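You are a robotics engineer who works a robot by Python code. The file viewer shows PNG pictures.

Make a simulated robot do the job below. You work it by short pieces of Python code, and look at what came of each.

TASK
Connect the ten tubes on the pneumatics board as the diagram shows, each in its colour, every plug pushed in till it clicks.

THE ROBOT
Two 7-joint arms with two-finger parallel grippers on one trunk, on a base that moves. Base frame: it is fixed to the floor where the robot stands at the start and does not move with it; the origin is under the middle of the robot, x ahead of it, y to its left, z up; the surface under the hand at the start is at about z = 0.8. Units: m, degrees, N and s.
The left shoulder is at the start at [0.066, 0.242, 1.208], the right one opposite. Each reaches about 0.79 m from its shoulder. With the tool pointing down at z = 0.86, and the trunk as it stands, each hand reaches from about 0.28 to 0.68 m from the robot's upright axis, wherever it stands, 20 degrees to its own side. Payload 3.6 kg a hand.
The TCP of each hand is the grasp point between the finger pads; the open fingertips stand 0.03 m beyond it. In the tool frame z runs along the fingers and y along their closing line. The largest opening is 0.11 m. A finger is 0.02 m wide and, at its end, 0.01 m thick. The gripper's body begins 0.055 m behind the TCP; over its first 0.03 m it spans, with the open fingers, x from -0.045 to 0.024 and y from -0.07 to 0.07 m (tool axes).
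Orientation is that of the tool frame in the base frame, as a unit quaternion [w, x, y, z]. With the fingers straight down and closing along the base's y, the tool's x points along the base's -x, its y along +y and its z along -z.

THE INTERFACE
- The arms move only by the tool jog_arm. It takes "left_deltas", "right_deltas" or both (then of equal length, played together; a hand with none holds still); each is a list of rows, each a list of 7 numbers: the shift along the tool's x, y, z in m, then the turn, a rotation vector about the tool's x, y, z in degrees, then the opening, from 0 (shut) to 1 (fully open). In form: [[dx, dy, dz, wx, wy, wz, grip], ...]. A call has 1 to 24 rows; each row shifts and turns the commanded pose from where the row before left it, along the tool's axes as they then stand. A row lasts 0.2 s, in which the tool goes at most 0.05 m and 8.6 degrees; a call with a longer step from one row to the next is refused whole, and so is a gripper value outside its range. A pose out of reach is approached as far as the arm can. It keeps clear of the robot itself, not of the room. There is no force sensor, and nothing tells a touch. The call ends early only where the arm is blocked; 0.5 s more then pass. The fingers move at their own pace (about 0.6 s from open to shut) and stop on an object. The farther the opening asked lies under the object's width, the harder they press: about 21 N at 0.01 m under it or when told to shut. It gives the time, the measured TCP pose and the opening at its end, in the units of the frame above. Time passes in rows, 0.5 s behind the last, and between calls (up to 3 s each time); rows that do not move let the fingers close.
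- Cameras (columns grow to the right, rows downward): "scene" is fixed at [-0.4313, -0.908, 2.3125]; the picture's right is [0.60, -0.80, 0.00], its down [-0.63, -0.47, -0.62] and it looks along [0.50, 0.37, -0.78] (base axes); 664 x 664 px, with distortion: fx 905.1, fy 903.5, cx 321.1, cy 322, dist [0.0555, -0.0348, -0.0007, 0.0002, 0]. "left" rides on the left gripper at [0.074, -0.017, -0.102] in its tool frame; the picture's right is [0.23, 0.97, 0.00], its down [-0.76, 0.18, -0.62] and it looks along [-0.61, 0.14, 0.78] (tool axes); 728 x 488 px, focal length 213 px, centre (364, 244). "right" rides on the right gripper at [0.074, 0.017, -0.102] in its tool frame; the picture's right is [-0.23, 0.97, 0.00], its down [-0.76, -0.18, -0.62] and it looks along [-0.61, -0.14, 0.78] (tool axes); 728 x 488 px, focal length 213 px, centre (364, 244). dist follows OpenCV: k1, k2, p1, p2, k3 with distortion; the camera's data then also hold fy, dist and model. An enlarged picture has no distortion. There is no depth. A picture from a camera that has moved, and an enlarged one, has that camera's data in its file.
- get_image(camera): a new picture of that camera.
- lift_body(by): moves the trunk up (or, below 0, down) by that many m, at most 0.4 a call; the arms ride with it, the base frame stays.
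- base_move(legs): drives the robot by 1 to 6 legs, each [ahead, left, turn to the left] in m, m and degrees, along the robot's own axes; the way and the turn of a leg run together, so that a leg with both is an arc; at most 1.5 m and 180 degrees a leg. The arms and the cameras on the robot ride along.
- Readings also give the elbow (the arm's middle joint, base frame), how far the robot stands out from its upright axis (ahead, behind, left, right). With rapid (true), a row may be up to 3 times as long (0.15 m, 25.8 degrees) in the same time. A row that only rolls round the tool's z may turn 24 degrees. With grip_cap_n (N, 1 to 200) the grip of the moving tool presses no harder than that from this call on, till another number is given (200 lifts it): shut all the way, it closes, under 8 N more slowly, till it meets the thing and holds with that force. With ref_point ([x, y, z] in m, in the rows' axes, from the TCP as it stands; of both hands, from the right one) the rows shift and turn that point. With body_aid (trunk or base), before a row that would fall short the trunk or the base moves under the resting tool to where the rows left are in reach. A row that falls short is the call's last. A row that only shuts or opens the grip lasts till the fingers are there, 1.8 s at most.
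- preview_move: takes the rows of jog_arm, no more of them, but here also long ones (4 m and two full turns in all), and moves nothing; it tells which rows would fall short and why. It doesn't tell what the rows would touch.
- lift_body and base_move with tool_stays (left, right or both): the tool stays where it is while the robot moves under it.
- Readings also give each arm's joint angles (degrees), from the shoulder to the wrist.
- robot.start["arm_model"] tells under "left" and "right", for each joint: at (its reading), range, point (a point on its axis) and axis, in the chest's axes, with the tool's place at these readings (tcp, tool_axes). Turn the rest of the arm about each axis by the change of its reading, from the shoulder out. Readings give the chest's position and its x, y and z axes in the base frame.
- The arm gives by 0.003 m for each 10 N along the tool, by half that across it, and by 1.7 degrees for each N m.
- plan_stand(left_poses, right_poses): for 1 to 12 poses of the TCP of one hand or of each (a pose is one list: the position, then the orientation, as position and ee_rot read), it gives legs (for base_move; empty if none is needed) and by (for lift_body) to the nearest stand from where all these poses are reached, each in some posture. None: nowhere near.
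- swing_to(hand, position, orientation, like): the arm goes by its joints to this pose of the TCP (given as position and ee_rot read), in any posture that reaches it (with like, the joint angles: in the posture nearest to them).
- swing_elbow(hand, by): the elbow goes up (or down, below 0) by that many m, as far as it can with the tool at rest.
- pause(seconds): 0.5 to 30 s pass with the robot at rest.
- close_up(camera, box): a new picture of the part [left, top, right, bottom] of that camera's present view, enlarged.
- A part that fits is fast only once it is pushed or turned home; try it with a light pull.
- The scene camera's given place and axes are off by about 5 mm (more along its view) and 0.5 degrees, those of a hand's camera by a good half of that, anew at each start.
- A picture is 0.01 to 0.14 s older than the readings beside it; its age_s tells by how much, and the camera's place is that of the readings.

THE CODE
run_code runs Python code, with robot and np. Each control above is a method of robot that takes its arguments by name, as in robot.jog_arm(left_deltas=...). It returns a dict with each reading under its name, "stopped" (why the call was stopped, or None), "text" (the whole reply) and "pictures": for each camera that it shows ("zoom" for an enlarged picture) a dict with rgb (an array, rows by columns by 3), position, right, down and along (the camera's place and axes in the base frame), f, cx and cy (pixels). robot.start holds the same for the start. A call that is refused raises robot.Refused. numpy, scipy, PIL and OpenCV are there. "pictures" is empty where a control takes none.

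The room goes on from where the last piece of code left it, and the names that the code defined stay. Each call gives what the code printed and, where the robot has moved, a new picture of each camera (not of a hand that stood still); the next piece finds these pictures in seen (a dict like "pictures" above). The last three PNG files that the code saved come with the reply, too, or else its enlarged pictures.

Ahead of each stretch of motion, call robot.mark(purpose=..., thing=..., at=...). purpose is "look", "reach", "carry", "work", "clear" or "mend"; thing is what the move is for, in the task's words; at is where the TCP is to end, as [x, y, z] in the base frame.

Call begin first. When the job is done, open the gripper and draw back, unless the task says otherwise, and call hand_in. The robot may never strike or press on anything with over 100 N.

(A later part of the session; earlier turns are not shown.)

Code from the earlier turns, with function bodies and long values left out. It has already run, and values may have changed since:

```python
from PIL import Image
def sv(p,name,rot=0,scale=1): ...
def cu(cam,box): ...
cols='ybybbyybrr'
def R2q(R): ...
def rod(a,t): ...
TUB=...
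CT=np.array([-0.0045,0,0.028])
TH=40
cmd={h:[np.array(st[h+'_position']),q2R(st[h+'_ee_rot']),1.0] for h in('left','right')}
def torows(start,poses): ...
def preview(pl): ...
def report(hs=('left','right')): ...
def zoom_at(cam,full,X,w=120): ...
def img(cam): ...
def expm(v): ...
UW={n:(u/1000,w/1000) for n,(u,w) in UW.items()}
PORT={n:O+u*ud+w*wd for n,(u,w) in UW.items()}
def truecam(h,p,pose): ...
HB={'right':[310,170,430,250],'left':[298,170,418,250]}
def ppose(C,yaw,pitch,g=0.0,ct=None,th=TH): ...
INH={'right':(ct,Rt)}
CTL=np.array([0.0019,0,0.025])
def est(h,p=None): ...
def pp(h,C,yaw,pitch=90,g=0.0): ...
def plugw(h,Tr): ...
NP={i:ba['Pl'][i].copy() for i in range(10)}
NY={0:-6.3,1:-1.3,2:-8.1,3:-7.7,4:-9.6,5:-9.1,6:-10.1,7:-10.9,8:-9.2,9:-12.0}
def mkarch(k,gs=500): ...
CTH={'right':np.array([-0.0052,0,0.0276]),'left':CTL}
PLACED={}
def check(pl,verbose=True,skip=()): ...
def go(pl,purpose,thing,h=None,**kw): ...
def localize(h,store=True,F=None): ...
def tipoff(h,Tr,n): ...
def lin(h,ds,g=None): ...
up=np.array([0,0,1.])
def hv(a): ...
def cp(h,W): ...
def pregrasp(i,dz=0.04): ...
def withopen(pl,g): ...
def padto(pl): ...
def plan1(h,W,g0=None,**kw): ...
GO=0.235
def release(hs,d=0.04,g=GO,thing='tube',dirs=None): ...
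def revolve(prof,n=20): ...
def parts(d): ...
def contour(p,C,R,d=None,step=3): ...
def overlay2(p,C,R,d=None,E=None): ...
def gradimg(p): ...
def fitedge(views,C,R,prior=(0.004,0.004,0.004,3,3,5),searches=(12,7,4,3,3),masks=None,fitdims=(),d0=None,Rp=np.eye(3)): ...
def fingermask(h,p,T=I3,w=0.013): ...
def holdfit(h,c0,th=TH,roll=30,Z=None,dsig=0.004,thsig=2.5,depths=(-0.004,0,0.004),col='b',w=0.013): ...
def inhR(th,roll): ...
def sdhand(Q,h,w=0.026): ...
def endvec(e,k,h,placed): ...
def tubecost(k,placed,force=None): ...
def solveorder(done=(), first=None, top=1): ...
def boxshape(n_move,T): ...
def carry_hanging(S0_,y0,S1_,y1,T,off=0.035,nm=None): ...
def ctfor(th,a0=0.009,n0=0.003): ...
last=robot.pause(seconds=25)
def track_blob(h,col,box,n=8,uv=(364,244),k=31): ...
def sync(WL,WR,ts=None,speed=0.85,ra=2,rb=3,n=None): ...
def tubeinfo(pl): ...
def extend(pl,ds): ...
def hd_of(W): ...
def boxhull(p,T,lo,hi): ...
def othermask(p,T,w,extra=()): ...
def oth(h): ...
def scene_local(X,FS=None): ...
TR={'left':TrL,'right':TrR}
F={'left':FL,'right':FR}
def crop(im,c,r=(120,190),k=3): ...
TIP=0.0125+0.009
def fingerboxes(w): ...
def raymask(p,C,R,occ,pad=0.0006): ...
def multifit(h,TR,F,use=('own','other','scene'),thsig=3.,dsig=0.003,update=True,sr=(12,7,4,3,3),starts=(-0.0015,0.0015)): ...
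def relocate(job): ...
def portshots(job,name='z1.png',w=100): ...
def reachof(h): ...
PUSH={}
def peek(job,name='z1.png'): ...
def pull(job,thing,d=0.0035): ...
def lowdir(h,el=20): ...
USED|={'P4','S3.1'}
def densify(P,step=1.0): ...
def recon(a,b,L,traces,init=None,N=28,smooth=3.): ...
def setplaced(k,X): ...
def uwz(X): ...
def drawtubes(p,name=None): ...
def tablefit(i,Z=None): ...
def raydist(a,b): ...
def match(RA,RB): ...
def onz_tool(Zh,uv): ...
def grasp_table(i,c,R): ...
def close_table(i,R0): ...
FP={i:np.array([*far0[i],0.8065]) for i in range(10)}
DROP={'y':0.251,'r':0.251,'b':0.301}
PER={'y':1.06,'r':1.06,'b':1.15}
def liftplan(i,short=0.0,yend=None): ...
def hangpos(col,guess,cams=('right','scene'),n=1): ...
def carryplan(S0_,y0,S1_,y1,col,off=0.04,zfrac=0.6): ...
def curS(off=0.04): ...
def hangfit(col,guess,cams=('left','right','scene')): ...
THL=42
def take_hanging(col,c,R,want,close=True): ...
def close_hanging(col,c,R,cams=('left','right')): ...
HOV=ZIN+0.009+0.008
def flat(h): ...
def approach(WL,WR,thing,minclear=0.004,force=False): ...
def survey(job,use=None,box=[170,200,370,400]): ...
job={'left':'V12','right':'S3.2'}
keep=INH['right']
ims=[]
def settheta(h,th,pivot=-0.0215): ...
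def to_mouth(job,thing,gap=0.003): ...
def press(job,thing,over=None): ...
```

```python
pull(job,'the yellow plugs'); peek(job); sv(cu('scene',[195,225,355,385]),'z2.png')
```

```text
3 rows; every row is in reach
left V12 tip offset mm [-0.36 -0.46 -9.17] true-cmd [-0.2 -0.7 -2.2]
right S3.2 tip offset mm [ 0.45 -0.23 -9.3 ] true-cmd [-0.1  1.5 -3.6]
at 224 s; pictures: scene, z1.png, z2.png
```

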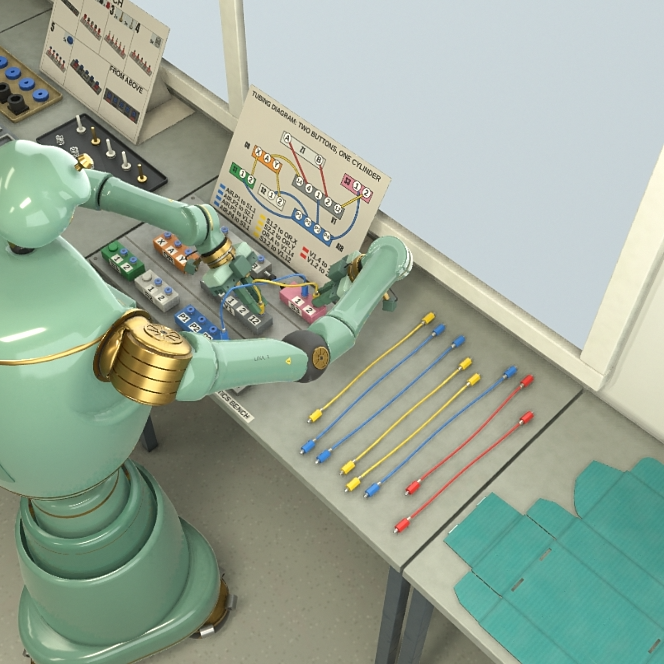

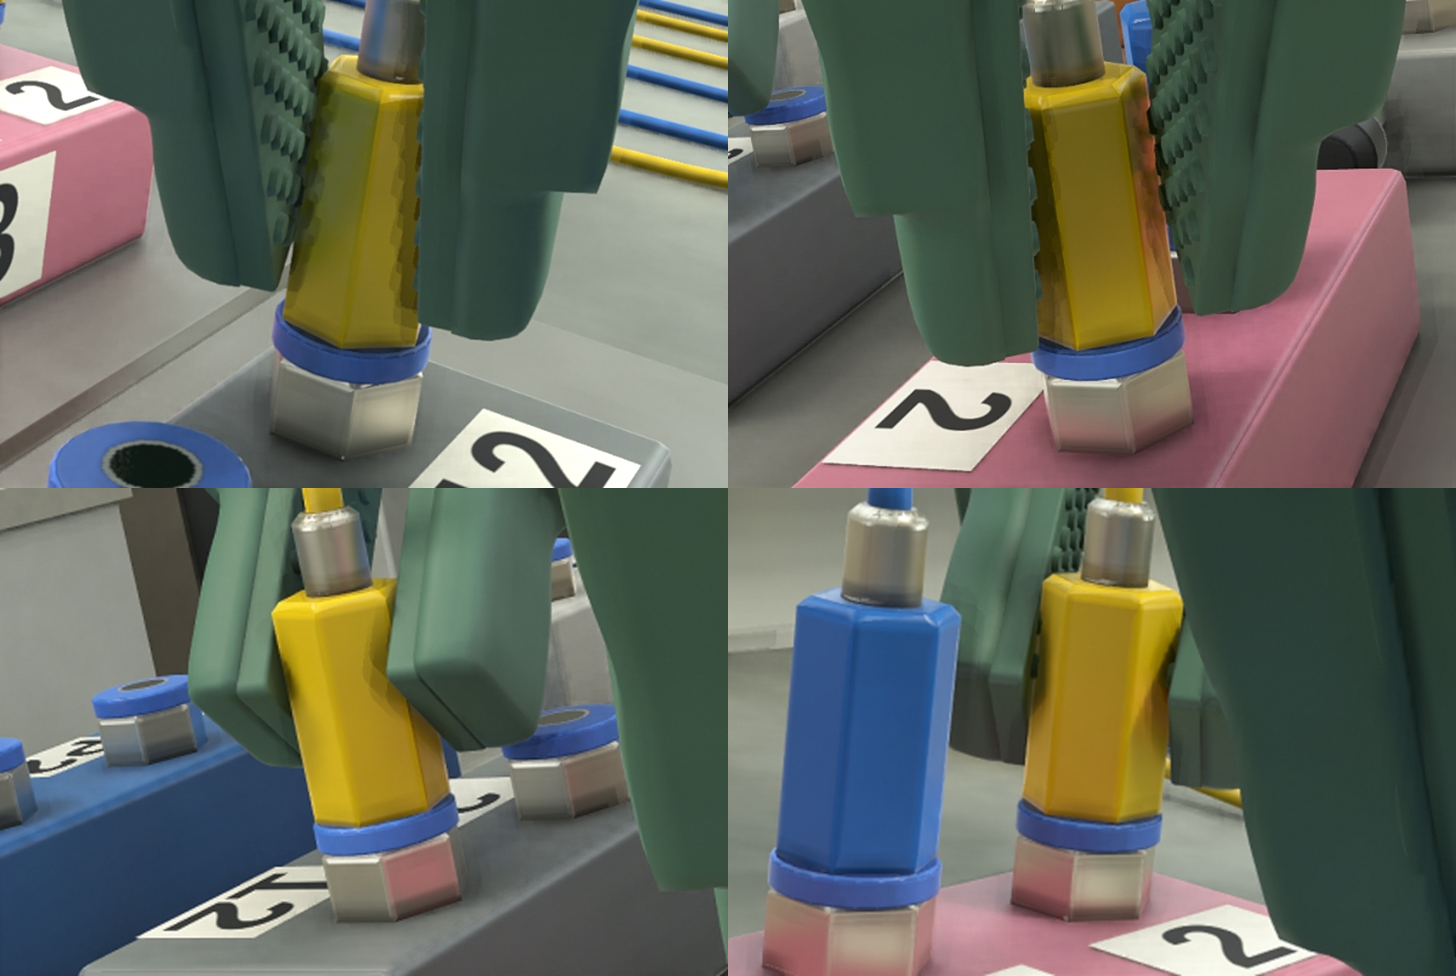

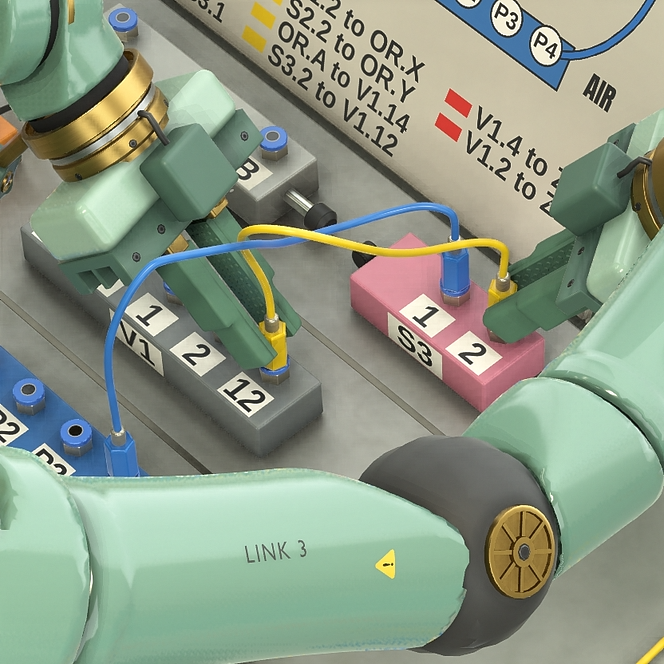

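```python
USED|=set(job.values())
r=release(['left','right'],d=0.045,thing='yellow tube',dirs={h:lowdir(h) for h in cmd})
relocate({}); SA=cu('scene',[195,225,355,385]); sv(SA,'z2.png')
PLACED['Y4']=mkarch('Y4')
INH['right']=(CT.copy(),inhR(40,0)); INH['left']=(ctfor(THL),inhR(THL,30))
def tryboth(WL,WR,label=''):
    t=robot.preview_move(left_deltas=torows(cmd['left'],WL),right_deltas=torows(cmd['right'],WR))['text']; print(label,t[:330])
L0=[pp('left',[0.46,-0.03,1.06],-70)]*2; R0=[pp('right',[0.52,-0.28,1.1],80),pp('right',[0.45,-0.13,1.31],20)]
for yr in(-20,-35,-45):
    tryboth(L0+[pp('left',[0.56,0.0,1.0],-95)]+[pp('left',PORT['ZB']+z*up,-100) for z in(0.03,0.004)],R0+[pp('right',[0.45,-0.07,1.1],yr)]+[pp('right',PORT['V2']+z*up,yr) for z in(0.03,0.004)],'a %d'%yr)
for yr in(-20,0):
    tryboth(L0+[pp('left',[0.56,0.13,1.0],-95)]*3,R0+[pp('right',[0.54,-0.04,1.1],yr)]+[pp('right',PORT['ZB']+z*up,yr) for z in(0.03,0.004)],'b %d'%yr)
```

```text
4 rows; every row is in reach
left ports ['V14', 'V4', 'P2', 'V1', 'V2', 'P3', 'ZB'] res 0.9 shift [ 0.74 -0.52 -0.51] [ 0.01 -0.06  0.15] sd [0.05 0.06 0.05] | true-cmd [0.92 0.32 0.85] [-0.31  0.09 -0.1 ]
right ports [] res None shift [0. 0. 0.] [0. 0. 0.] sd [0.9 0.9 0.9] | true-cmd [ 0.55  3.18 -1.69] [-0.01 -0.04  0.47]
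a -20 every row is in reach
a -35 right hand would fall short: row 4, 5 (row 4: joint 2, 3, 7 at its end (1 is at the shoulder); short by 0.045 m and 1.0 degrees; the last pose is in reach with the trunk moved by -0.05 m; with body_aid the robot looks for a place from which the rows are in reach)
a -45 right hand would fall short: row 4, 5 (row 4: joint 2, 3, 7 at its end (1 is at the shoulder); short by 0.044 m and 1.0 degrees; the last pose is in reach with the trunk moved by -0.1 m; with body_aid the robot looks for a place from which the rows are in reach)
b -20 every row is in reach
b 0 every row is in reach
at 226 s; pictures: scene, right, left, z2.png
```

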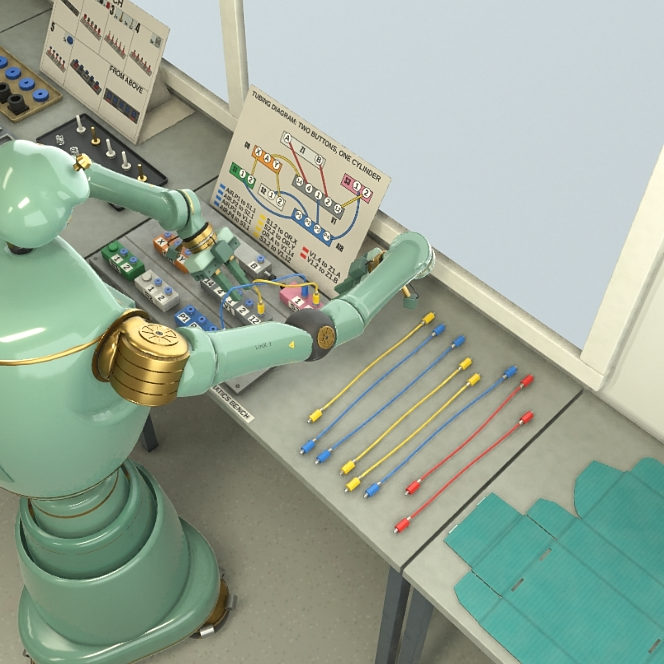

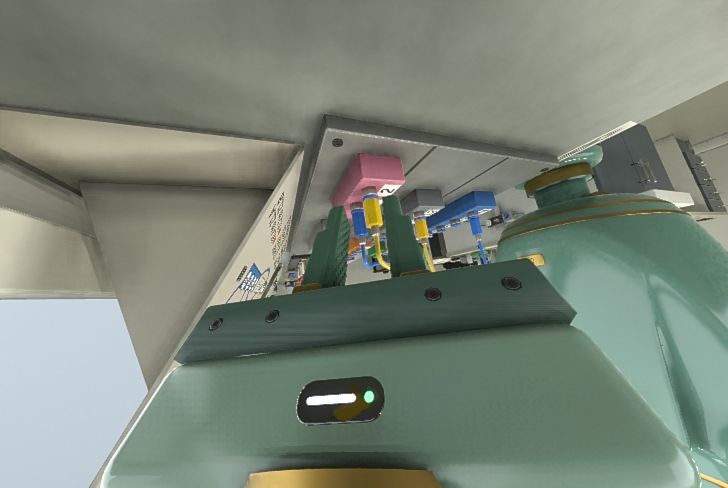

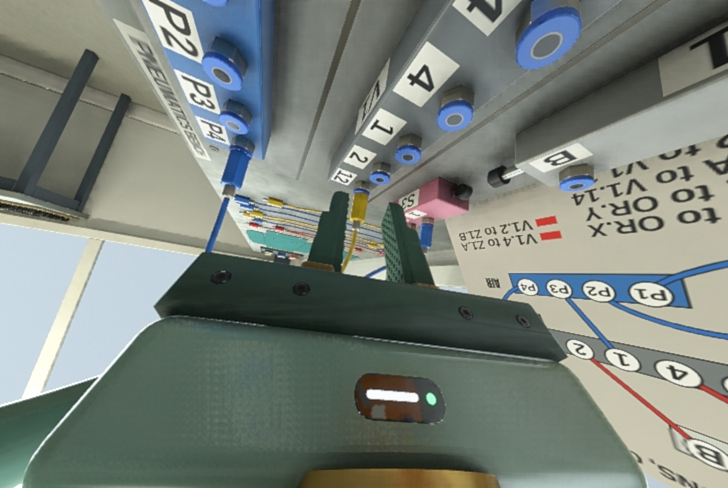

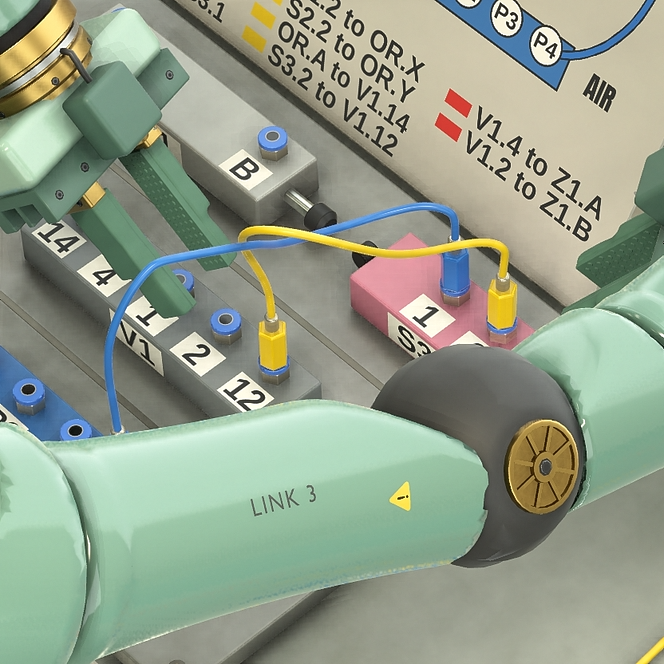

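```python
np.set_printoptions(precision=4,suppress=True,linewidth=170)
print('TH',TH,'THL',THL,'CT',CT,'CTL',CTL,'HOV',HOV,'DROP',DROP,'PER',PER,'GO',GO,'TIP',TIP,'HB',HB,'CTH',CTH)
print('TUB',TUB)
for k,v in PORT.items(): print(k,v,UW[k])
for i in range(10): print(i,cols[i],NP[i],round(NY[i],1),FP[i])
print(cmd); report()
print(INH)
F['left']=img('left');F['right']=img('right');S=img('scene')
sv(S,'z1.png'); sv(cu('scene',[170,200,370,400]),'z2.png')
Image.fromarray(np.vstack([F['left']['rgb'],F['right']['rgb']])).save('z3.png')
```

```text
TH 40 THL 42 CT [-0.0045  0.      0.028 ] CTL [0.0019 0.     0.025 ] HOV 0.0295 DROP {'y': 0.251, 'r': 0.251, 'b': 0.301} PER {'y': 1.06, 'r': 1.06, 'b': 1.15} GO 0.235 TIP 0.0215 HB {'right': [310, 170, 430, 250], 'left': [300, 165, 420, 245]} CTH {'right': array([-0.0052,  0.    ,  0.0276]), 'left': array([0.0019, 0.    , 0.025 ])}
TUB {'B1': ('S1.1', 'P1'), 'B2': ('S2.1', 'P2'), 'B3': ('V1', 'P3'), 'B4': ('P4', 'S3.1'), 'Y1': ('X', 'S1.2'), 'Y2': ('Y', 'S2.2'), 'Y3': ('ORA', 'V14'), 'Y4': ('V12', 'S3.2'), 'R1': ('ZA', 'V4'), 'R2': ('ZB', 'V2')}
P1 [0.378  0.0028 0.8516] (0.0, 0.0)
P2 [ 0.372  -0.0327  0.8516] (0.036, 0.0)
P3 [ 0.3661 -0.0682  0.8516] (0.072, 0.0)
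P4 [ 0.3601 -0.1037  0.8516] (0.108, 0.0)
S1.1 [0.4159 0.2276 0.8516] (-0.228, 0.0)
S1.2 [0.4102 0.1941 0.8516] (-0.194, 0.0)
S2.1 [0.3959 0.1093 0.8516] (-0.108, 0.0)
S2.2 [0.3903 0.0757 0.8516] (-0.074, 0.0)
X [0.5102 0.1854 0.8516] (-0.202, 0.1)
ORA [0.5042 0.1499 0.8516] (-0.166, 0.1)
Y [0.4982 0.1144 0.8516] (-0.13, 0.1)
V14 [0.4829 0.0236 0.8516] (-0.038, 0.1)
V4 [ 0.477  -0.0119  0.8516] (-0.002, 0.1)
V1 [ 0.471  -0.0474  0.8516] (0.034, 0.1)
V2 [ 0.465  -0.0829  0.8516] (0.07, 0.1)
V12 [ 0.459  -0.1184  0.8516] (0.106, 0.1)
ZA [0.5962 0.0938 0.8516] (-0.126, 0.2)
ZB [ 0.5762 -0.0245  0.8516] (-0.006, 0.2)
S3.1 [ 0.5533 -0.1606  0.8516] (0.132, 0.2)
S3.2 [ 0.5477 -0.1941  0.8516] (0.166, 0.2)
0 y [ 0.3228 -0.2314  0.8062] -6.3 [ 0.6644 -0.2701  0.8065]
1 b [ 0.3428 -0.2967  0.8062] -1.3 [ 0.7368 -0.3064  0.8065]
2 y [ 0.3441 -0.3415  0.8062] -8.1 [ 0.6842 -0.391   0.8065]
3 b [ 0.2806 -0.3712  0.8062] -7.7 [ 0.6707 -0.425   0.8065]
4 b [ 0.2809 -0.4075  0.8062] -9.6 [ 0.669  -0.474   0.8065]
5 y [ 0.2883 -0.458   0.8062] -9.1 [ 0.6271 -0.5142  0.8065]
6 y [ 0.2657 -0.4857  0.8062] -10.1 [ 0.6033 -0.5477  0.8065]
7 b [ 0.277  -0.5211  0.8062] -10.9 [ 0.6631 -0.5978  0.8065]
8 r [ 0.3252 -0.5786  0.8062] -9.2 [ 0.6638 -0.6348  0.8065]
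9 r [ 0.2505 -0.6034  0.8062] -12.0 [ 0.5862 -0.6755  0.8065]
{'left': [array([ 0.4542, -0.0578,  0.9019]), array([[-0.0675,  0.9962,  0.0552],
       [ 0.7575,  0.0872, -0.647 ],
       [-0.6493, -0.0019, -0.7605]]), 0.235], 'right': [array([ 0.5711, -0.253 ,  0.9005]), array([[ 0.2836, -0.9272, -0.2447],
       [-0.6954, -0.3746,  0.6133],
       [-0.6603, -0.0037, -0.751 ]]), 0.235]}
left P [ 0.4545 -0.0565  0.9028] meas-cmd mm [0.33 1.3  0.87] rot [-0.36  0.16 -0.26] w 0.026 q [ 73  22 -88  96  92 -52  -2]
right P [ 0.5717 -0.2502  0.8986] meas-cmd mm [ 0.57  2.85 -1.94] rot [ 0.   -0.04  0.39] w 0.0257 q [  66   20  -25   34  119 -134  -61]
{'right': (array([-0.0045,  0.    ,  0.028 ]), array([[ 0.    , -0.766 ,  0.6428],
       [ 1.    ,  0.    ,  0.    ],
       [ 0.    ,  0.6428,  0.766 ]])), 'left': (array([0.0017, 0.    , 0.0253]), array([[-0.3716, -0.6436,  0.6691],
       [ 0.866 , -0.5   ,  0.    ],
       [ 0.3346,  0.5795,  0.7431]]))}
at 226 s; pictures: z1.png, z2.png, z3.png
```

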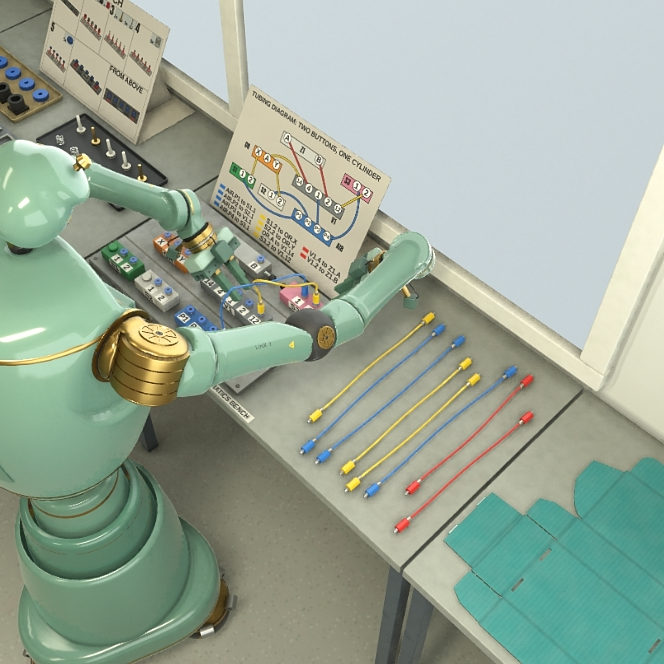

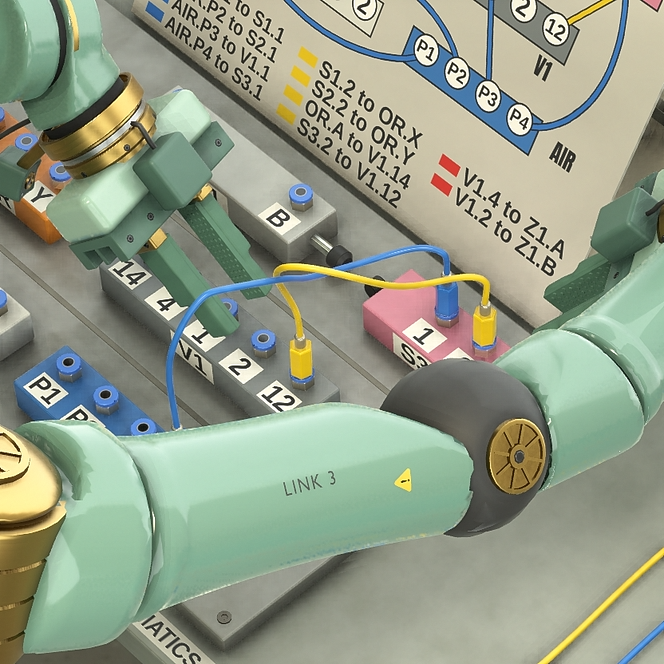

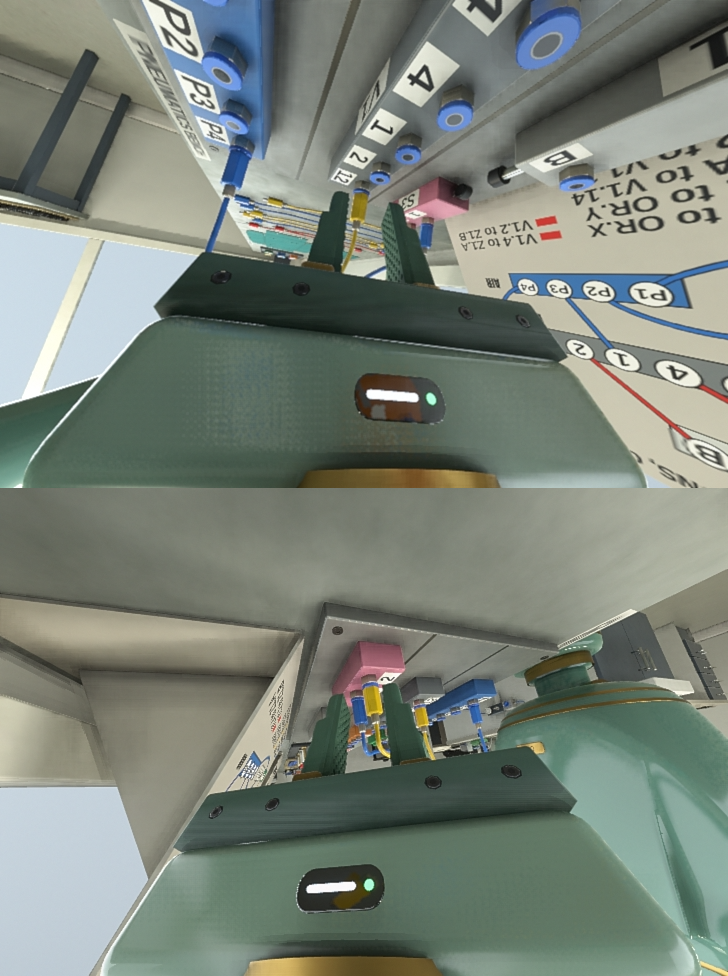

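```python
def P7(W): return [float(x) for x in np.r_[W[0],R2q(W[1])]]
def insW(h,n,y,dz=0): 
    ct=CTH[h]; return ppose(PORT[n]+(0.013+dz)*up,y,90,0,ct,TH if h=='right' else THL)
def grW(i): return ppose(NP[i],NY[i],0)
RI=[('V2',-20),('P3',-10),('S2.2',50),('S1.2',10),('P1',0),('V14',10),('V4',-10)]
LI=[('ZB',-100),('V1',-110),('Y',-100),('ORA',-70),('ZA',-80),('S2.1',-80),('X',-120),('S1.1',-80)]
print(R2q(np.eye(3)))
for gs in ([2,6,7,8,9],[2,6,7,9],[2,5,6,7]):
    r=robot.plan_stand(right_poses=[P7(grW(i)) for i in gs]+[P7(insW('right',*a)) for a in RI],left_poses=[P7(insW('left',*a)) for a in LI])
    print(gs,r['text'])
for a in RI:
    print(a,robot.plan_stand(right_poses=[P7(insW('right',*a))])['text'])
print({k:v for k,v in last.items() if k not in('pictures','text')})
```

```text
[1.0, 0.0, 0.0, 0.0]
[2, 6, 7, 8, 9] legs: [[-0.075, 0.0, 0.0]]
by: -0.2
[2, 6, 7, 9] legs: [[-0.075, 0.0, 0.0]]
by: -0.2
[2, 5, 6, 7] legs: [[-0.075, 0.0, 0.0]]
by: -0.2
('V2', -20) legs: []
by: 0.0
('P3', -10) legs: []
by: 0.1
('S2.2', 50) legs: []
by: 0.0
('S1.2', 10) legs: []
by: -0.1
('P1', 0) legs: []
by: 0.0
('V14', 10) legs: []
by: 0.0
('V4', -10) legs: []
by: 0.0
{'stopped': None, 'time_s': 225.5, 'left_position': [0.4545, -0.0565, 0.9028], 'left_ee_rot': [0.255, 0.634, 0.69, -0.238], 'left_width': 0.026, 'left_joint angles': [73.2, 22.5, -88.5, 95.7, 91.5, -52.3, -2.2], 'left_elbow': [0.34, 0.3347, 1.0847], 'right_position': [0.5717, -0.2502, 0.8986], 'right_ee_rot': [-0.198, 0.778, -0.52, -0.292], 'right_width': 0.0257, 'right_joint angles': [65.5, 19.8, -25.3, 34.3, 119.2, -133.5, -61.3], 'right_elbow': [0.3331, -0.3378, 1.0728], "left joints allow a turn about the tool's z of": [170.0, -170.0], "right joints allow a turn about the tool's z of": [240.0, -110.0], 'trunk travel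 left (down, up)': [-0.323, 0.44], 'robot x, y, heading': [0.0018, -0.0016, -0.2], 'stands out': [0.682, 0.27, 0.394, 0.423], 'chest position': [0.0472, 0.0002, 1.209], 'chest axes': [[0.9917, -0.0001, -0.1283], [0.0001, 1.0, -0.0001], [0.1283, 0.0001, 0.9917]]}
at 226 s; pictures: scene
```

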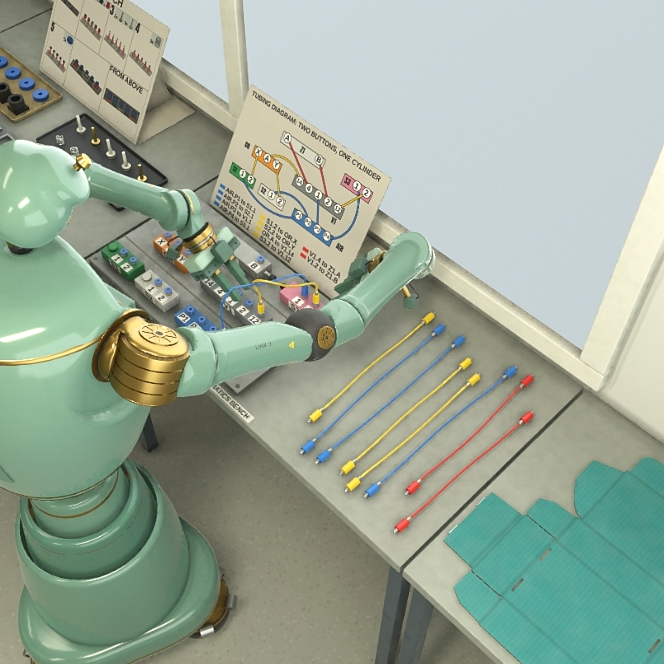

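```python
import time
def asif(W,s):
    bx,by,bt=s[:3]; dz=s[3] if len(s)>3 else 0; Rz=rod([0,0,1],-np.radians(bt)); return (Rz@(W[0]-[bx,by,dz]),Rz@W[1],W[2])
def tst(h,Ws,s,pre=()):
    t=robot.preview_move(**{h+'_deltas':torows(cmd[h],list(pre)+[asif(W,s) for W in Ws])})['text']
    return ('every row is in reach' in t),t
t0=time.time()
preR=[ppose([0.45,-0.25,1.1],80,90,0)]
def rins(n,y,s):
    C=PORT[n]; return tst('right',[ppose([0.43,-0.1,1.3],y+10,90),ppose(C+[0,0,0.15],y,90),insW('right',n,y,0.02),insW('right',n,y,-0.01),(insW('right',n,y)[0]-0.045*hv(y)+0.015*up,*insW('right',n,y)[1:])],s,preR)
for s in [(0,0,0),(-0.04,-0.04,0),(-0.07,-0.04,0)]:
    print(s)
    for n,y in RI+[('P2',0),('S1.2',40),('P3',10),('V2',-40)]:
        ok,t=rins(n,y,s); print('  ',n,y,'OK' if ok else t[:260])
print(time.time()-t0)
```

```text
ose is in reach with the trunk moved by 0.15 m; with body_aid the robot looks for a place from which the rows are in r
   S2.2 50 right hand would fall short: row 3, 4, 5, 6 (row 3: the arm would meet the other arm; short by 0.08 m and 2.0 degrees; another posture of the arm reaches the last pose; with body_aid the robot looks for a place from which the rows are in reach)
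   S1.2 10 right hand would fall short: row 3, 4, 5, 6 (row 3: the arm would meet the other arm; short by 0.127 m and 3.0 degrees; another posture of the arm reaches the last pose; with body_aid the robot looks for a place from which the rows are in reach)
   P1 0 right hand would fall short: row 3, 4, 5, 6 (row 3: the arm would meet the robot's body; short by 0.01 m and 0.0 degrees; the last pose is in reach with the trunk moved by 0.15 m; with body_aid the robot looks for a place from which the rows are in reach)
   V14 10 right hand would fall short: row 3, 4, 5, 6 (row 3: the arm would meet the other arm; short by 0.066 m and 2.0 degrees; another posture of the arm reaches the last pose; with body_aid the robot looks for a place from which the rows are in reach)
   V4 -10 right hand would fall short: row 3, 4, 5, 6 (row 3: the arm would meet the other arm; short by 0.03 m and 1.0 degrees; another posture of the arm reaches the last pose; with body_aid the robot looks for a place from which the rows are in reach)
   P2 0 right hand would fall short: row 3, 4, 5, 6 (row 3: the arm would meet the robot's body; short by 0.009 m and 0.0 degrees; the last pose is in reach with the trunk moved by 0.15 m; with body_aid the robot looks for a place from which the rows are in reach)
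   S1.2 40 right hand would fall short: row 3, 4, 5, 6 (row 3: the arm would meet the other arm; short by 0.129 m and 3.0 degrees; another posture of the arm reaches the last pose; with body_aid the robot looks for a place from which the rows are in reach)
   P3 10 right hand would fall short: row 3, 4, 5, 6 (row 3: joint 4 at its end (1 is at the shoulder); short by 0.122 m and 4.0 degrees; the last pose is in reach with the trunk moved by 0.1 m; with body_aid the robot looks for a place from which the rows are in reach
   V2 -40 right hand would fall short: row 4, 5, 6 (row 4: the arm would meet the other arm; short by 0.094 m and 0.0 degrees; another posture of the arm reaches the last pose; with body_aid the robot looks for a place from which the rows are in reach)
(-0.04, -0.04, 0)
   V2 -20 right hand would fall short: row 3, 4, 5, 6 (row 3: the arm would meet the other arm; short by 0.027 m and 1.0 degrees; another posture of the arm reaches the last pose; with body_aid the robot looks for a place from which the rows are in reach)
   P3 -10 right hand would fall short: row 4, 5, 6 (row 4: joint 7 at its end (1 is at the shoulder); short by 0.092 m and 0.0 degrees; the last pose is in reach with the trunk moved by 0.05 m; with body_aid the robot looks for a place from which the rows are in reach)
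   S2.2 50 right hand would fall short: row 3, 4, 5, 6 (row 3: the arm would meet the other arm; short by 0.122 m and 4.0 degrees; another posture of the arm reaches the last pose; with body_aid the robot looks for a place from which the rows are in reach)
   S1.2 10 right hand would fall short: row 3, 4, 5, 6 (row 3: the arm would meet the other arm; short by 0.134 m and 3.0 degrees; no clear posture reaches the last pose from here; it does with the base 0.0 m ahead and 0.1 to the left; it does with the tool turned by [6.
   P1 0 right hand would fall short: row 3, 4, 5, 6 (row 3: the arm would meet the other arm; short by 0.092 m and 3.0 degrees; the last pose is in reach with the trunk moved by 0.05 m; with body_aid the robot looks for a place from which the rows are in reach)
   V14 10 right hand would fall short: row 3, 4, 5, 6 (row 3: the arm would meet the other arm; short by 0.078 m and 2.0 degrees; the last pose is in reach with the trunk moved by 0.1 m; with body_aid the robot looks for a place from which the rows are in reach)
   V4 -10 right hand would fall short: row 3, 4, 5, 6 (row 3: the arm would meet the other arm; short by 0.064 m and 2.0 degrees; the last pose is in reach with the trunk moved by 0.05 m; with body_aid the robot looks for a place from which the rows are in reach)
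   P2 0 right hand would fall short: row 3, 4, 6 (row 3: the arm would meet the other arm; short by 0.027 m and 1.0 degrees; the last pose is in reach with the trunk moved by 0.05 m; with body_aid the robot looks for a place from which the rows are in reach)
   S1.2 40 right hand would fall short: row 3, 4, 5, 6 (row 3: the arm would meet the other arm; short by 0.14 m and 3.0 degrees; another posture of the arm reaches the last pose; with body_aid the robot looks for a place from which the rows are in reach)
   P3 10 right hand would fall short: row 6 (row 6: the arm would meet the robot's body; short by 0.018 m and 0.0 degrees; the last pose is in reach with the trunk moved by 0.05 m; with body_aid the robot looks for a place from which the rows are in reach)
   V2 -40 right hand would fall short: row 3, 4, 5, 6 (row 3: the arm would meet the other arm; short by 0.027 m and 1.0 degrees; the last pose is in reach with the trunk moved by 0.05 m; with body_aid the robot looks for a place from which the rows are in reach)
(-0.07, -0.04, 0)
   V2 -20 right hand would fall short: row 3, 4, 5, 6 (row 3: the arm would meet the other arm; short by 0.021 m and 1.0 degrees; the last pose is in reach with the trunk moved by 0.1 m; with body_aid the robot looks for a place from which the rows are in reach)
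   P3 -10 right hand would fall short: row 4, 5, 6 (row 4: the arm would meet the other arm; short by 0.103 m and 0.0 degrees; another posture of the arm reaches the last pose; with body_aid the robot looks for a place from which the rows are in reach)
   S2.2 50 right hand would fall short: row 3, 4, 5, 6 (row 3: the arm would meet the other arm; short by 0.115 m and 4.0 degrees; another posture of the arm reaches the last pose; with body_aid the robot looks for a place from which the rows are in reach)
   S1.2 10 right hand would fall short: row 3, 4, 5, 6 (row 3: the arm would meet the other arm; short by 0.083 m and 2.0 degrees; no clear posture reaches the last pose from here; it does with the base 0.071 m ahead and 0.071 to the left; it does with the tool turned by
   P1 0 right hand would fall short: row 3, 4, 5, 6 (row 3: the arm would meet the other arm; short by 0.09 m and 2.0 degrees; another posture of the arm reaches the last pose; with body_aid the robot looks for a place from which the rows are in reach)
   V14 10 right hand would fall short: row 3, 4, 5, 6 (row 3: the arm would meet the other arm; short by 0.04 m and 1.0 degrees; the last pose is in reach with the trunk moved by 0.15 m; with body_aid the robot looks for a place from which the rows are in reach)
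   V4 -10 right hand would fall short: row 3, 4, 5, 6 (row 3: the arm would meet the other arm; short by 0.037 m and 1.0 degrees; the last pose is in reach with the trunk moved by 0.05 m; with body_aid the robot looks for a place from which the rows are in reach)
   P2 0 right hand would fall short: row 3, 4, 5, 6 (row 3: the arm would meet the other arm; short by 0.053 m and 1.0 degrees; another posture of the arm reaches the last pose; with body_aid the robot looks for a place from which the rows are in reach)
   S1.2 40 right hand would fall short: row 3, 4, 5, 6 (row 3: the arm would meet the other arm; short by 0.101 m and 2.0 degrees; another posture of the arm reaches the last pose; with body_aid the robot looks for a place from which the rows are in reach)
   P3 10 OK
   V2 -40 right hand would fall short: row 3, 4, 5, 6 (row 3: the arm would meet the other arm; short by 0.051 m and 1.0 degrees; the last pose is in reach with the trunk moved by -0.15 m; with body_aid the robot looks for a place from which the rows are in reach)
38.584065437316895
at 226 s; pictures: scene
```

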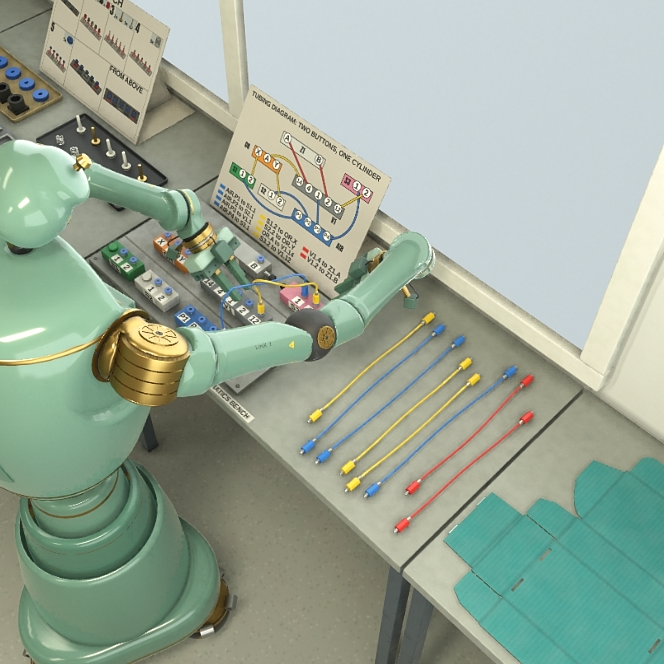

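```python
def short(t):
    if 'every row is in reach' in t: return 'OK'
    import re
    return ' | '.join('%s r%s %s %s'%(m[0][0].upper(),m[1],m[2],m[3]) for m in re.findall(r'(left|right) hand would fall short: row [\d, ]+\(row (\d+): ([^;]+); short by ([\d.]+ m and [\d.]+)',t)) or t[:200]
def seqW(h,n,y):
    I=insW(h,n,y); return [insW(h,n,y,0.12),insW(h,n,y,0.03),insW(h,n,y,-0.01),(I[0]-0.045*hv(y)+0.015*up,I[1],0)]
def pairtest(l,yl,r,yr,s,Hg=(0.46,-0.05,1.06),yR=None):
    Hg=np.array(Hg); yR=yr+20 if yR is None else yR
    WL=[ppose([0.44,0.05,1.06],-70,90,0,CTL,THL)]+[asif(W,s) for W in [ppose(Hg,-70,90,0,CTL,THL)]+seqW('left',l,yl)]
    WR=preR+[asif(W,s) for W in [ppose(Hg+0.25*up-0.04*hv(yR),yR,90)]+seqW('right',r,yr)]
    return short(robot.preview_move(left_deltas=torows(cmd['left'],WL),right_deltas=torows(cmd['right'],WR))['text'])
PL=[('ZB',-100,'V2',-20),('V1',-110,'P3',-10),('V1',-110,'P3',10),('Y',-100,'S2.2',50),('ORA',-70,'V14',10),('ZA',-80,'V4',-10),('S2.1',-80,'P2',0),('X',-120,'S1.2',10),('S1.1',-80,'P1',0)]
t0=time.time()
for s in [(0,0,0),(-0.04,-0.04,0),(-0.07,-0.04,0),(-0.07,0.0,0)]:
    print(s)
    for a in PL: print('  ',a,pairtest(*a,s))
print(time.time()-t0)
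```

```text
(0, 0, 0)
   ('ZB', -100, 'V2', -20) OK
   ('V1', -110, 'P3', -10) R r3 joint 4, 7 at its end (1 is at the shoulder) 0.044 m and 3.0
   ('V1', -110, 'P3', 10) R r3 joint 4 at its end (1 is at the shoulder) 0.132 m and 8.0
   ('Y', -100, 'S2.2', 50) OK
   ('ORA', -70, 'V14', 10) OK
   ('ZA', -80, 'V4', -10) OK
   ('S2.1', -80, 'P2', 0) R r3 the arm would meet the robot's body 0.021 m and 1.0
   ('X', -120, 'S1.2', 10) OK
   ('S1.1', -80, 'P1', 0) R r3 the arm would meet the robot's body 0.023 m and 1.0
(-0.04, -0.04, 0)
   ('ZB', -100, 'V2', -20) L r5 the arm is stretched 0.017 m and 0.0
   ('V1', -110, 'P3', -10) R r4 joint 7 at its end (1 is at the shoulder) 0.083 m and 0.0
   ('V1', -110, 'P3', 10) R r6 the arm would meet the robot's body 0.017 m and 0.0
   ('Y', -100, 'S2.2', 50) OK
   ('ORA', -70, 'V14', 10) OK
   ('ZA', -80, 'V4', -10) OK
   ('S2.1', -80, 'P2', 0) R r6 the arm would meet the robot's body 0.023 m and 0.0
   ('X', -120, 'S1.2', 10) L r6 the arm is stretched 0.028 m and 0.0 | R r3 joint 2 at its end (1 is at the shoulder) 0.015 m and 1.0
   ('S1.1', -80, 'P1', 0) R r6 the arm would meet the robot's body 0.014 m and 0.0
(-0.07, -0.04, 0)
   ('ZB', -100, 'V2', -20) L r3 the arm is stretched 0.009 m and 2.0
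   ('V1', -110, 'P3', -10) OK
   ('V1', -110, 'P3', 10) OK
   ('Y', -100, 'S2.2', 50) OK
   ('ORA', -70, 'V14', 10) OK
   ('ZA', -80, 'V4', -10) L r5 the arm is stretched 0.006 m and 0.0
   ('S2.1', -80, 'P2', 0) OK
   ('X', -120, 'S1.2', 10) L r4 the arm would meet the other arm 0.06 m and 0.0 | R r3 joint 2 at its end (1 is at the shoulder) 0.013 m and 0.0
   ('S1.1', -80, 'P1', 0) OK
(-0.07, 0.0, 0)
   ('ZB', -100, 'V2', -20) L r3 the arm is stretched 0.016 m and 3.0
   ('V1', -110, 'P3', -10) OK
   ('V1', -110, 'P3', 10) OK
   ('Y', -100, 'S2.2', 50) OK
   ('ORA', -70, 'V14', 10) OK
   ('ZA', -80, 'V4', -10) OK
   ('S2.1', -80, 'P2', 0) OK
   ('X', -120, 'S1.2', 10) L r4 the arm is stretched 0.017 m and 0.0
   ('S1.1', -80, 'P1', 0) OK
29.240227937698364
at 226 s; pictures: scene
```

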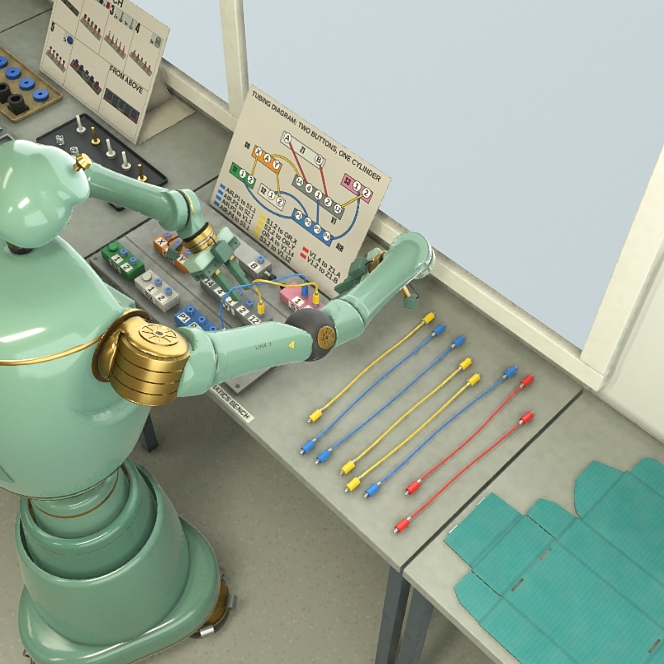

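```python
def grtest(i,s):
    W=[ppose([0.52,-0.26,0.95],75,72),ppose([0.40,-0.30,0.92],12,30)]+[asif(w,s) for w in [ppose(NP[i]+0.05*up,NY[i],0),grW(i)]]
    return short(robot.preview_move(right_deltas=torows(cmd['right'],W))['text'])
for s in [(0,-0.055,0),(0.01,-0.04,0),(0.02,-0.03,0)]:
    print(s,'grasp 8',grtest(8,s))
    for a in [('ZB',-100,'V2',-20),('ZB',-90,'V2',-30),('ZB',-100,'V2',-10)]: print('  ',a,pairtest(*a,s))
PL=[('V1',-110,'P3',-10),('V1',-110,'P3',10),('Y',-100,'S2.2',50),('ORA',-70,'V14',10),('ZA',-70,'V4',-10),('S2.1',-80,'P2',0),('X',-100,'S1.2',30),('S1.1',-80,'P1',0)]
for s in [(-0.07,-0.08,0),(-0.065,-0.07,-6)]:
    print(s,[(i,grtest(i,s)) for i in (2,5,6,7,9)])
    for a in PL: print('  ',a,pairtest(*a,s))
```

```text
(0, -0.055, 0) grasp 8 OK
   ('ZB', -100, 'V2', -20) OK
   ('ZB', -90, 'V2', -30) R r5 joint 2, 7 at its end (1 is at the shoulder) 0.042 m and 0.0
   ('ZB', -100, 'V2', -10) OK
(0.01, -0.04, 0) grasp 8 OK
   ('ZB', -100, 'V2', -20) R r4 joint 7 at its end (1 is at the shoulder) 0.03 m and 0.0
   ('ZB', -90, 'V2', -30) R r4 joint 2, 7 at its end (1 is at the shoulder) 0.024 m and 1.0
   ('ZB', -100, 'V2', -10) OK
(0.02, -0.03, 0) grasp 8 OK
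   ('ZB', -100, 'V2', -20) R r4 joint 2, 7 at its end (1 is at the shoulder) 0.053 m and 0.0
   ('ZB', -90, 'V2', -30) R r4 joint 2, 7 at its end (1 is at the shoulder) 0.046 m and 0.0
   ('ZB', -100, 'V2', -10) OK
(-0.07, -0.08, 0) [(2, 'R r3 joint 5 at its end (1 is at the shoulder) 0.006 m and 3.0'), (5, 'OK'), (6, 'OK'), (7, 'OK'), (9, 'OK')]
   ('V1', -110, 'P3', -10) OK
   ('V1', -110, 'P3', 10) OK
   ('Y', -100, 'S2.2', 50) OK
   ('ORA', -70, 'V14', 10) OK
   ('ZA', -70, 'V4', -10) OK
   ('S2.1', -80, 'P2', 0) OK
   ('X', -100, 'S1.2', 30) L r6 the arm is stretched 0.01 m and 0.0 | R r3 joint 2 at its end (1 is at the shoulder) 0.005 m and 0.0
   ('S1.1', -80, 'P1', 0) OK
(-0.065, -0.07, -6) [(2, 'R r3 joint 5 at its end (1 is at the shoulder) 0.012 m and 4.0'), (5, 'OK'), (6, 'OK'), (7, 'OK'), (9, 'OK')]
   ('V1', -110, 'P3', -10) OK
   ('V1', -110, 'P3', 10) OK
   ('Y', -100, 'S2.2', 50) OK
   ('ORA', -70, 'V14', 10) OK
   ('ZA', -70, 'V4', -10) OK
   ('S2.1', -80, 'P2', 0) OK
   ('X', -100, 'S1.2', 30) R r3 joint 2 at its end (1 is at the shoulder) 0.04 m and 2.0
   ('S1.1', -80, 'P1', 0) OK
at 226 s; pictures: scene
```

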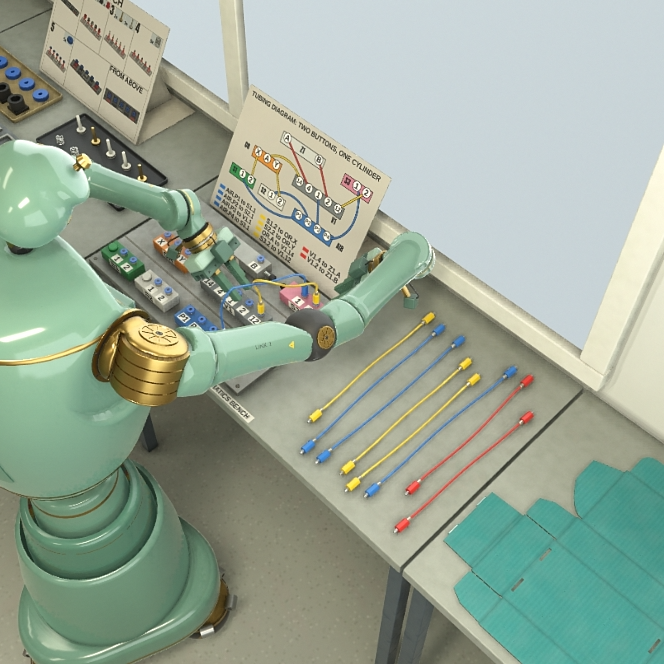

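```python
def grtest(i,s,dz=0.04):
    W=[ppose([0.52,-0.26,0.95],75,72),ppose([0.40,-0.36,0.92],5,30)]+[asif(w,s) for w in [ppose(NP[i]+dz*up,NY[i],0),grW(i)]]
    return short(robot.preview_move(right_deltas=torows(cmd['right'],W))['text'])
for s in [(-0.07,-0.08,0),(-0.07,-0.06,0),(-0.06,-0.06,0),(-0.07,-0.05,5)]:
    print(s,[(i,grtest(i,s)) for i in (2,3,9)])
    for a in [('ZB',-80,'V2',-20),('ZB',-80,'V2',-35),('ZB',-90,'V2',-45),('V1',-110,'P3',-10),('S1.1',-80,'P1',0),('S2.1',-80,'P2',0)]: print('  ',a,pairtest(*a,s))
```

```text
(-0.07, -0.08, 0) [(2, 'OK'), (3, 'OK'), (9, 'OK')]
   ('ZB', -80, 'V2', -20) OK
   ('ZB', -80, 'V2', -35) OK
   ('ZB', -90, 'V2', -45) L r5 the arm is stretched 0.02 m and 0.0
   ('V1', -110, 'P3', -10) OK
   ('S1.1', -80, 'P1', 0) OK
   ('S2.1', -80, 'P2', 0) OK
(-0.07, -0.06, 0) [(2, 'OK'), (3, 'OK'), (9, 'OK')]
   ('ZB', -80, 'V2', -20) OK
   ('ZB', -80, 'V2', -35) OK
   ('ZB', -90, 'V2', -45) L r5 the arm is stretched 0.027 m and 0.0
   ('V1', -110, 'P3', -10) OK
   ('S1.1', -80, 'P1', 0) OK
   ('S2.1', -80, 'P2', 0) OK
(-0.06, -0.06, 0) [(2, 'OK'), (3, 'OK'), (9, 'OK')]
   ('ZB', -80, 'V2', -20) OK
   ('ZB', -80, 'V2', -35) OK
   ('ZB', -90, 'V2', -45) OK
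   ('V1', -110, 'P3', -10) R r6 the arm would meet the robot's body 0.005 m and 0.0
   ('S1.1', -80, 'P1', 0) OK
   ('S2.1', -80, 'P2', 0) OK
(-0.07, -0.05, 5) [(2, 'OK'), (3, 'OK'), (9, 'OK')]
   ('ZB', -80, 'V2', -20) L r5 the arm is stretched 0.02 m and 0.0
   ('ZB', -80, 'V2', -35) L r5 the arm is stretched 0.021 m and 0.0
   ('ZB', -90, 'V2', -45) L r3 the arm is stretched 0.004 m and 1.0
   ('V1', -110, 'P3', -10) OK
   ('S1.1', -80, 'P1', 0) OK
   ('S2.1', -80, 'P2', 0) OK
at 226 s; pictures: scene
```

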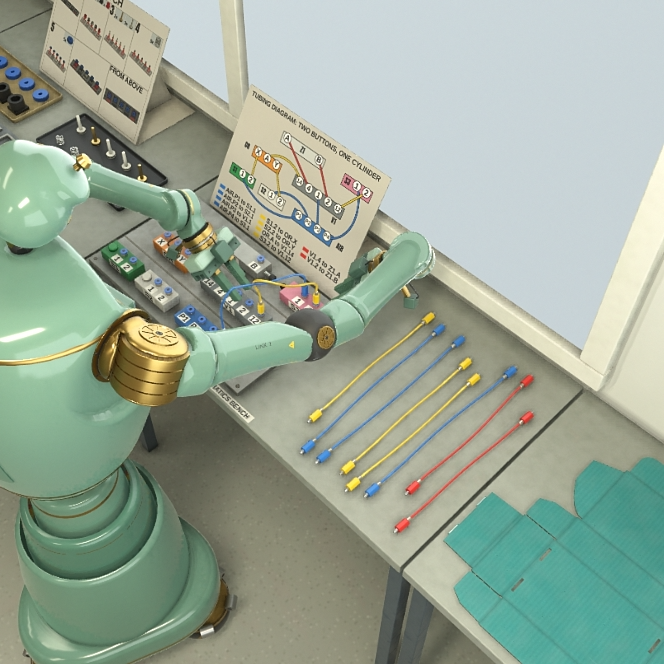

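```python
st=np.array([0,-0.052,0.])
pg=pregrasp(8,0.045)
WR=[cp('right',ppose([0.53,-0.30,0.925],78,74,0.28)),cp('right',ppose([0.41,-0.42,0.91],14,32,0.28)),(pg[0]-st,pg[1],pg[2])]
WL=[cp('left',ppose([0.456,-0.03,0.945],-81,90,0.3,CTL,THL)),cp('left',ppose(np.array([0.47,-0.035,1.07])-st,-70,90,0.36,CTL,THL))]
pl=padto({'right':plan1('right',WR),'left':plan1('left',WL,speed=0.6)})
o=check(pl); preview(pl)
print([ (round(p[0][2],3)) for p in pl['right']])
```

```text
hand-hand [190, 211, 232, 254, 276, 292, 304, 316, 325, 327, 327, 330, 336, 345, 358, 379, 405, 436, 472, 501, 510]
  left tubes 36 48 59 71 79 88 102 119 132 137 137 137 137 137 137 137 137 137 137 137 137
  left wrist dist 0.368..0.442
  right tubes 37 48 61 76 92 109 124 135 139 145 151 159 168 177 189 205 226 250 278 299 307
  right wrist dist 0.425..0.580
21 rows; every row is in reach
[np.float64(0.905), np.float64(0.918), np.float64(0.93), np.float64(0.941), np.float64(0.948), np.float64(0.949), np.float64(0.949), np.float64(0.948), np.float64(0.947), np.float64(0.947), np.float64(0.945), np.float64(0.944), np.float64(0.943), np.float64(0.941), np.float64(0.938), np.float64(0.932), np.float64(0.92), np.float64(0.905), np.float64(0.889), np.float64(0.877), np.float64(0.873)]
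at 226 s; pictures: scene
```

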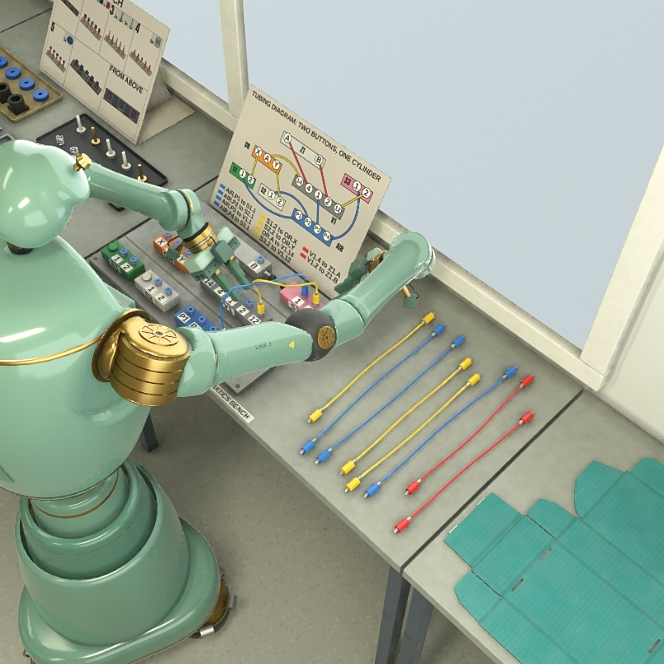

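```python
go(pl,'reach','red tube, near plug')
for h in cmd: F[h]=img(h)
TR['left'],F['left']=localize('left'); TR['right']=est('right',F['right'])
pre=dict(last); TRpre=dict(TR); FLa=truecam('left',F['left'],TR['left'])
ZLa=truecam('left',zoom_at('left',FLa,PORT['V12']+[0.02,-0.01,0.06],260),TR['left']); sv(ZLa,'z1.png')
SA=cu('scene',[195,225,355,385]); sv(SA,'z2.png')
print(last['robot x, y, heading'])
```

```text
21 rows; every row is in reach
t 230.2 rows 21
right P [ 0.3441 -0.5306  0.8749] meas-cmd mm [1.79 0.26 2.01] rot [0.09 0.09 0.42] w 0.0312 q [  71   58  -91   52  157 -150   64]
left P [0.4666 0.0332 1.0909] meas-cmd mm [1.54 1.81 2.25] rot [-0.29  0.19 -0.28] w 0.0391 q [ 93  40 -81 116 104 -64  23]
left ports ['V4', 'V1', 'V2', 'ZB'] res 0.4 shift [ 0.83 -0.27 -1.02] [ 0.   -0.02  0.02] sd [0.37 0.38 0.38] | true-cmd [1.89 0.67 1.55] [-0.31  0.17 -0.24]
[0.0018, -0.0016, -0.2]
at 230 s; pictures: scene, right, left, z1.png, z2.png
```

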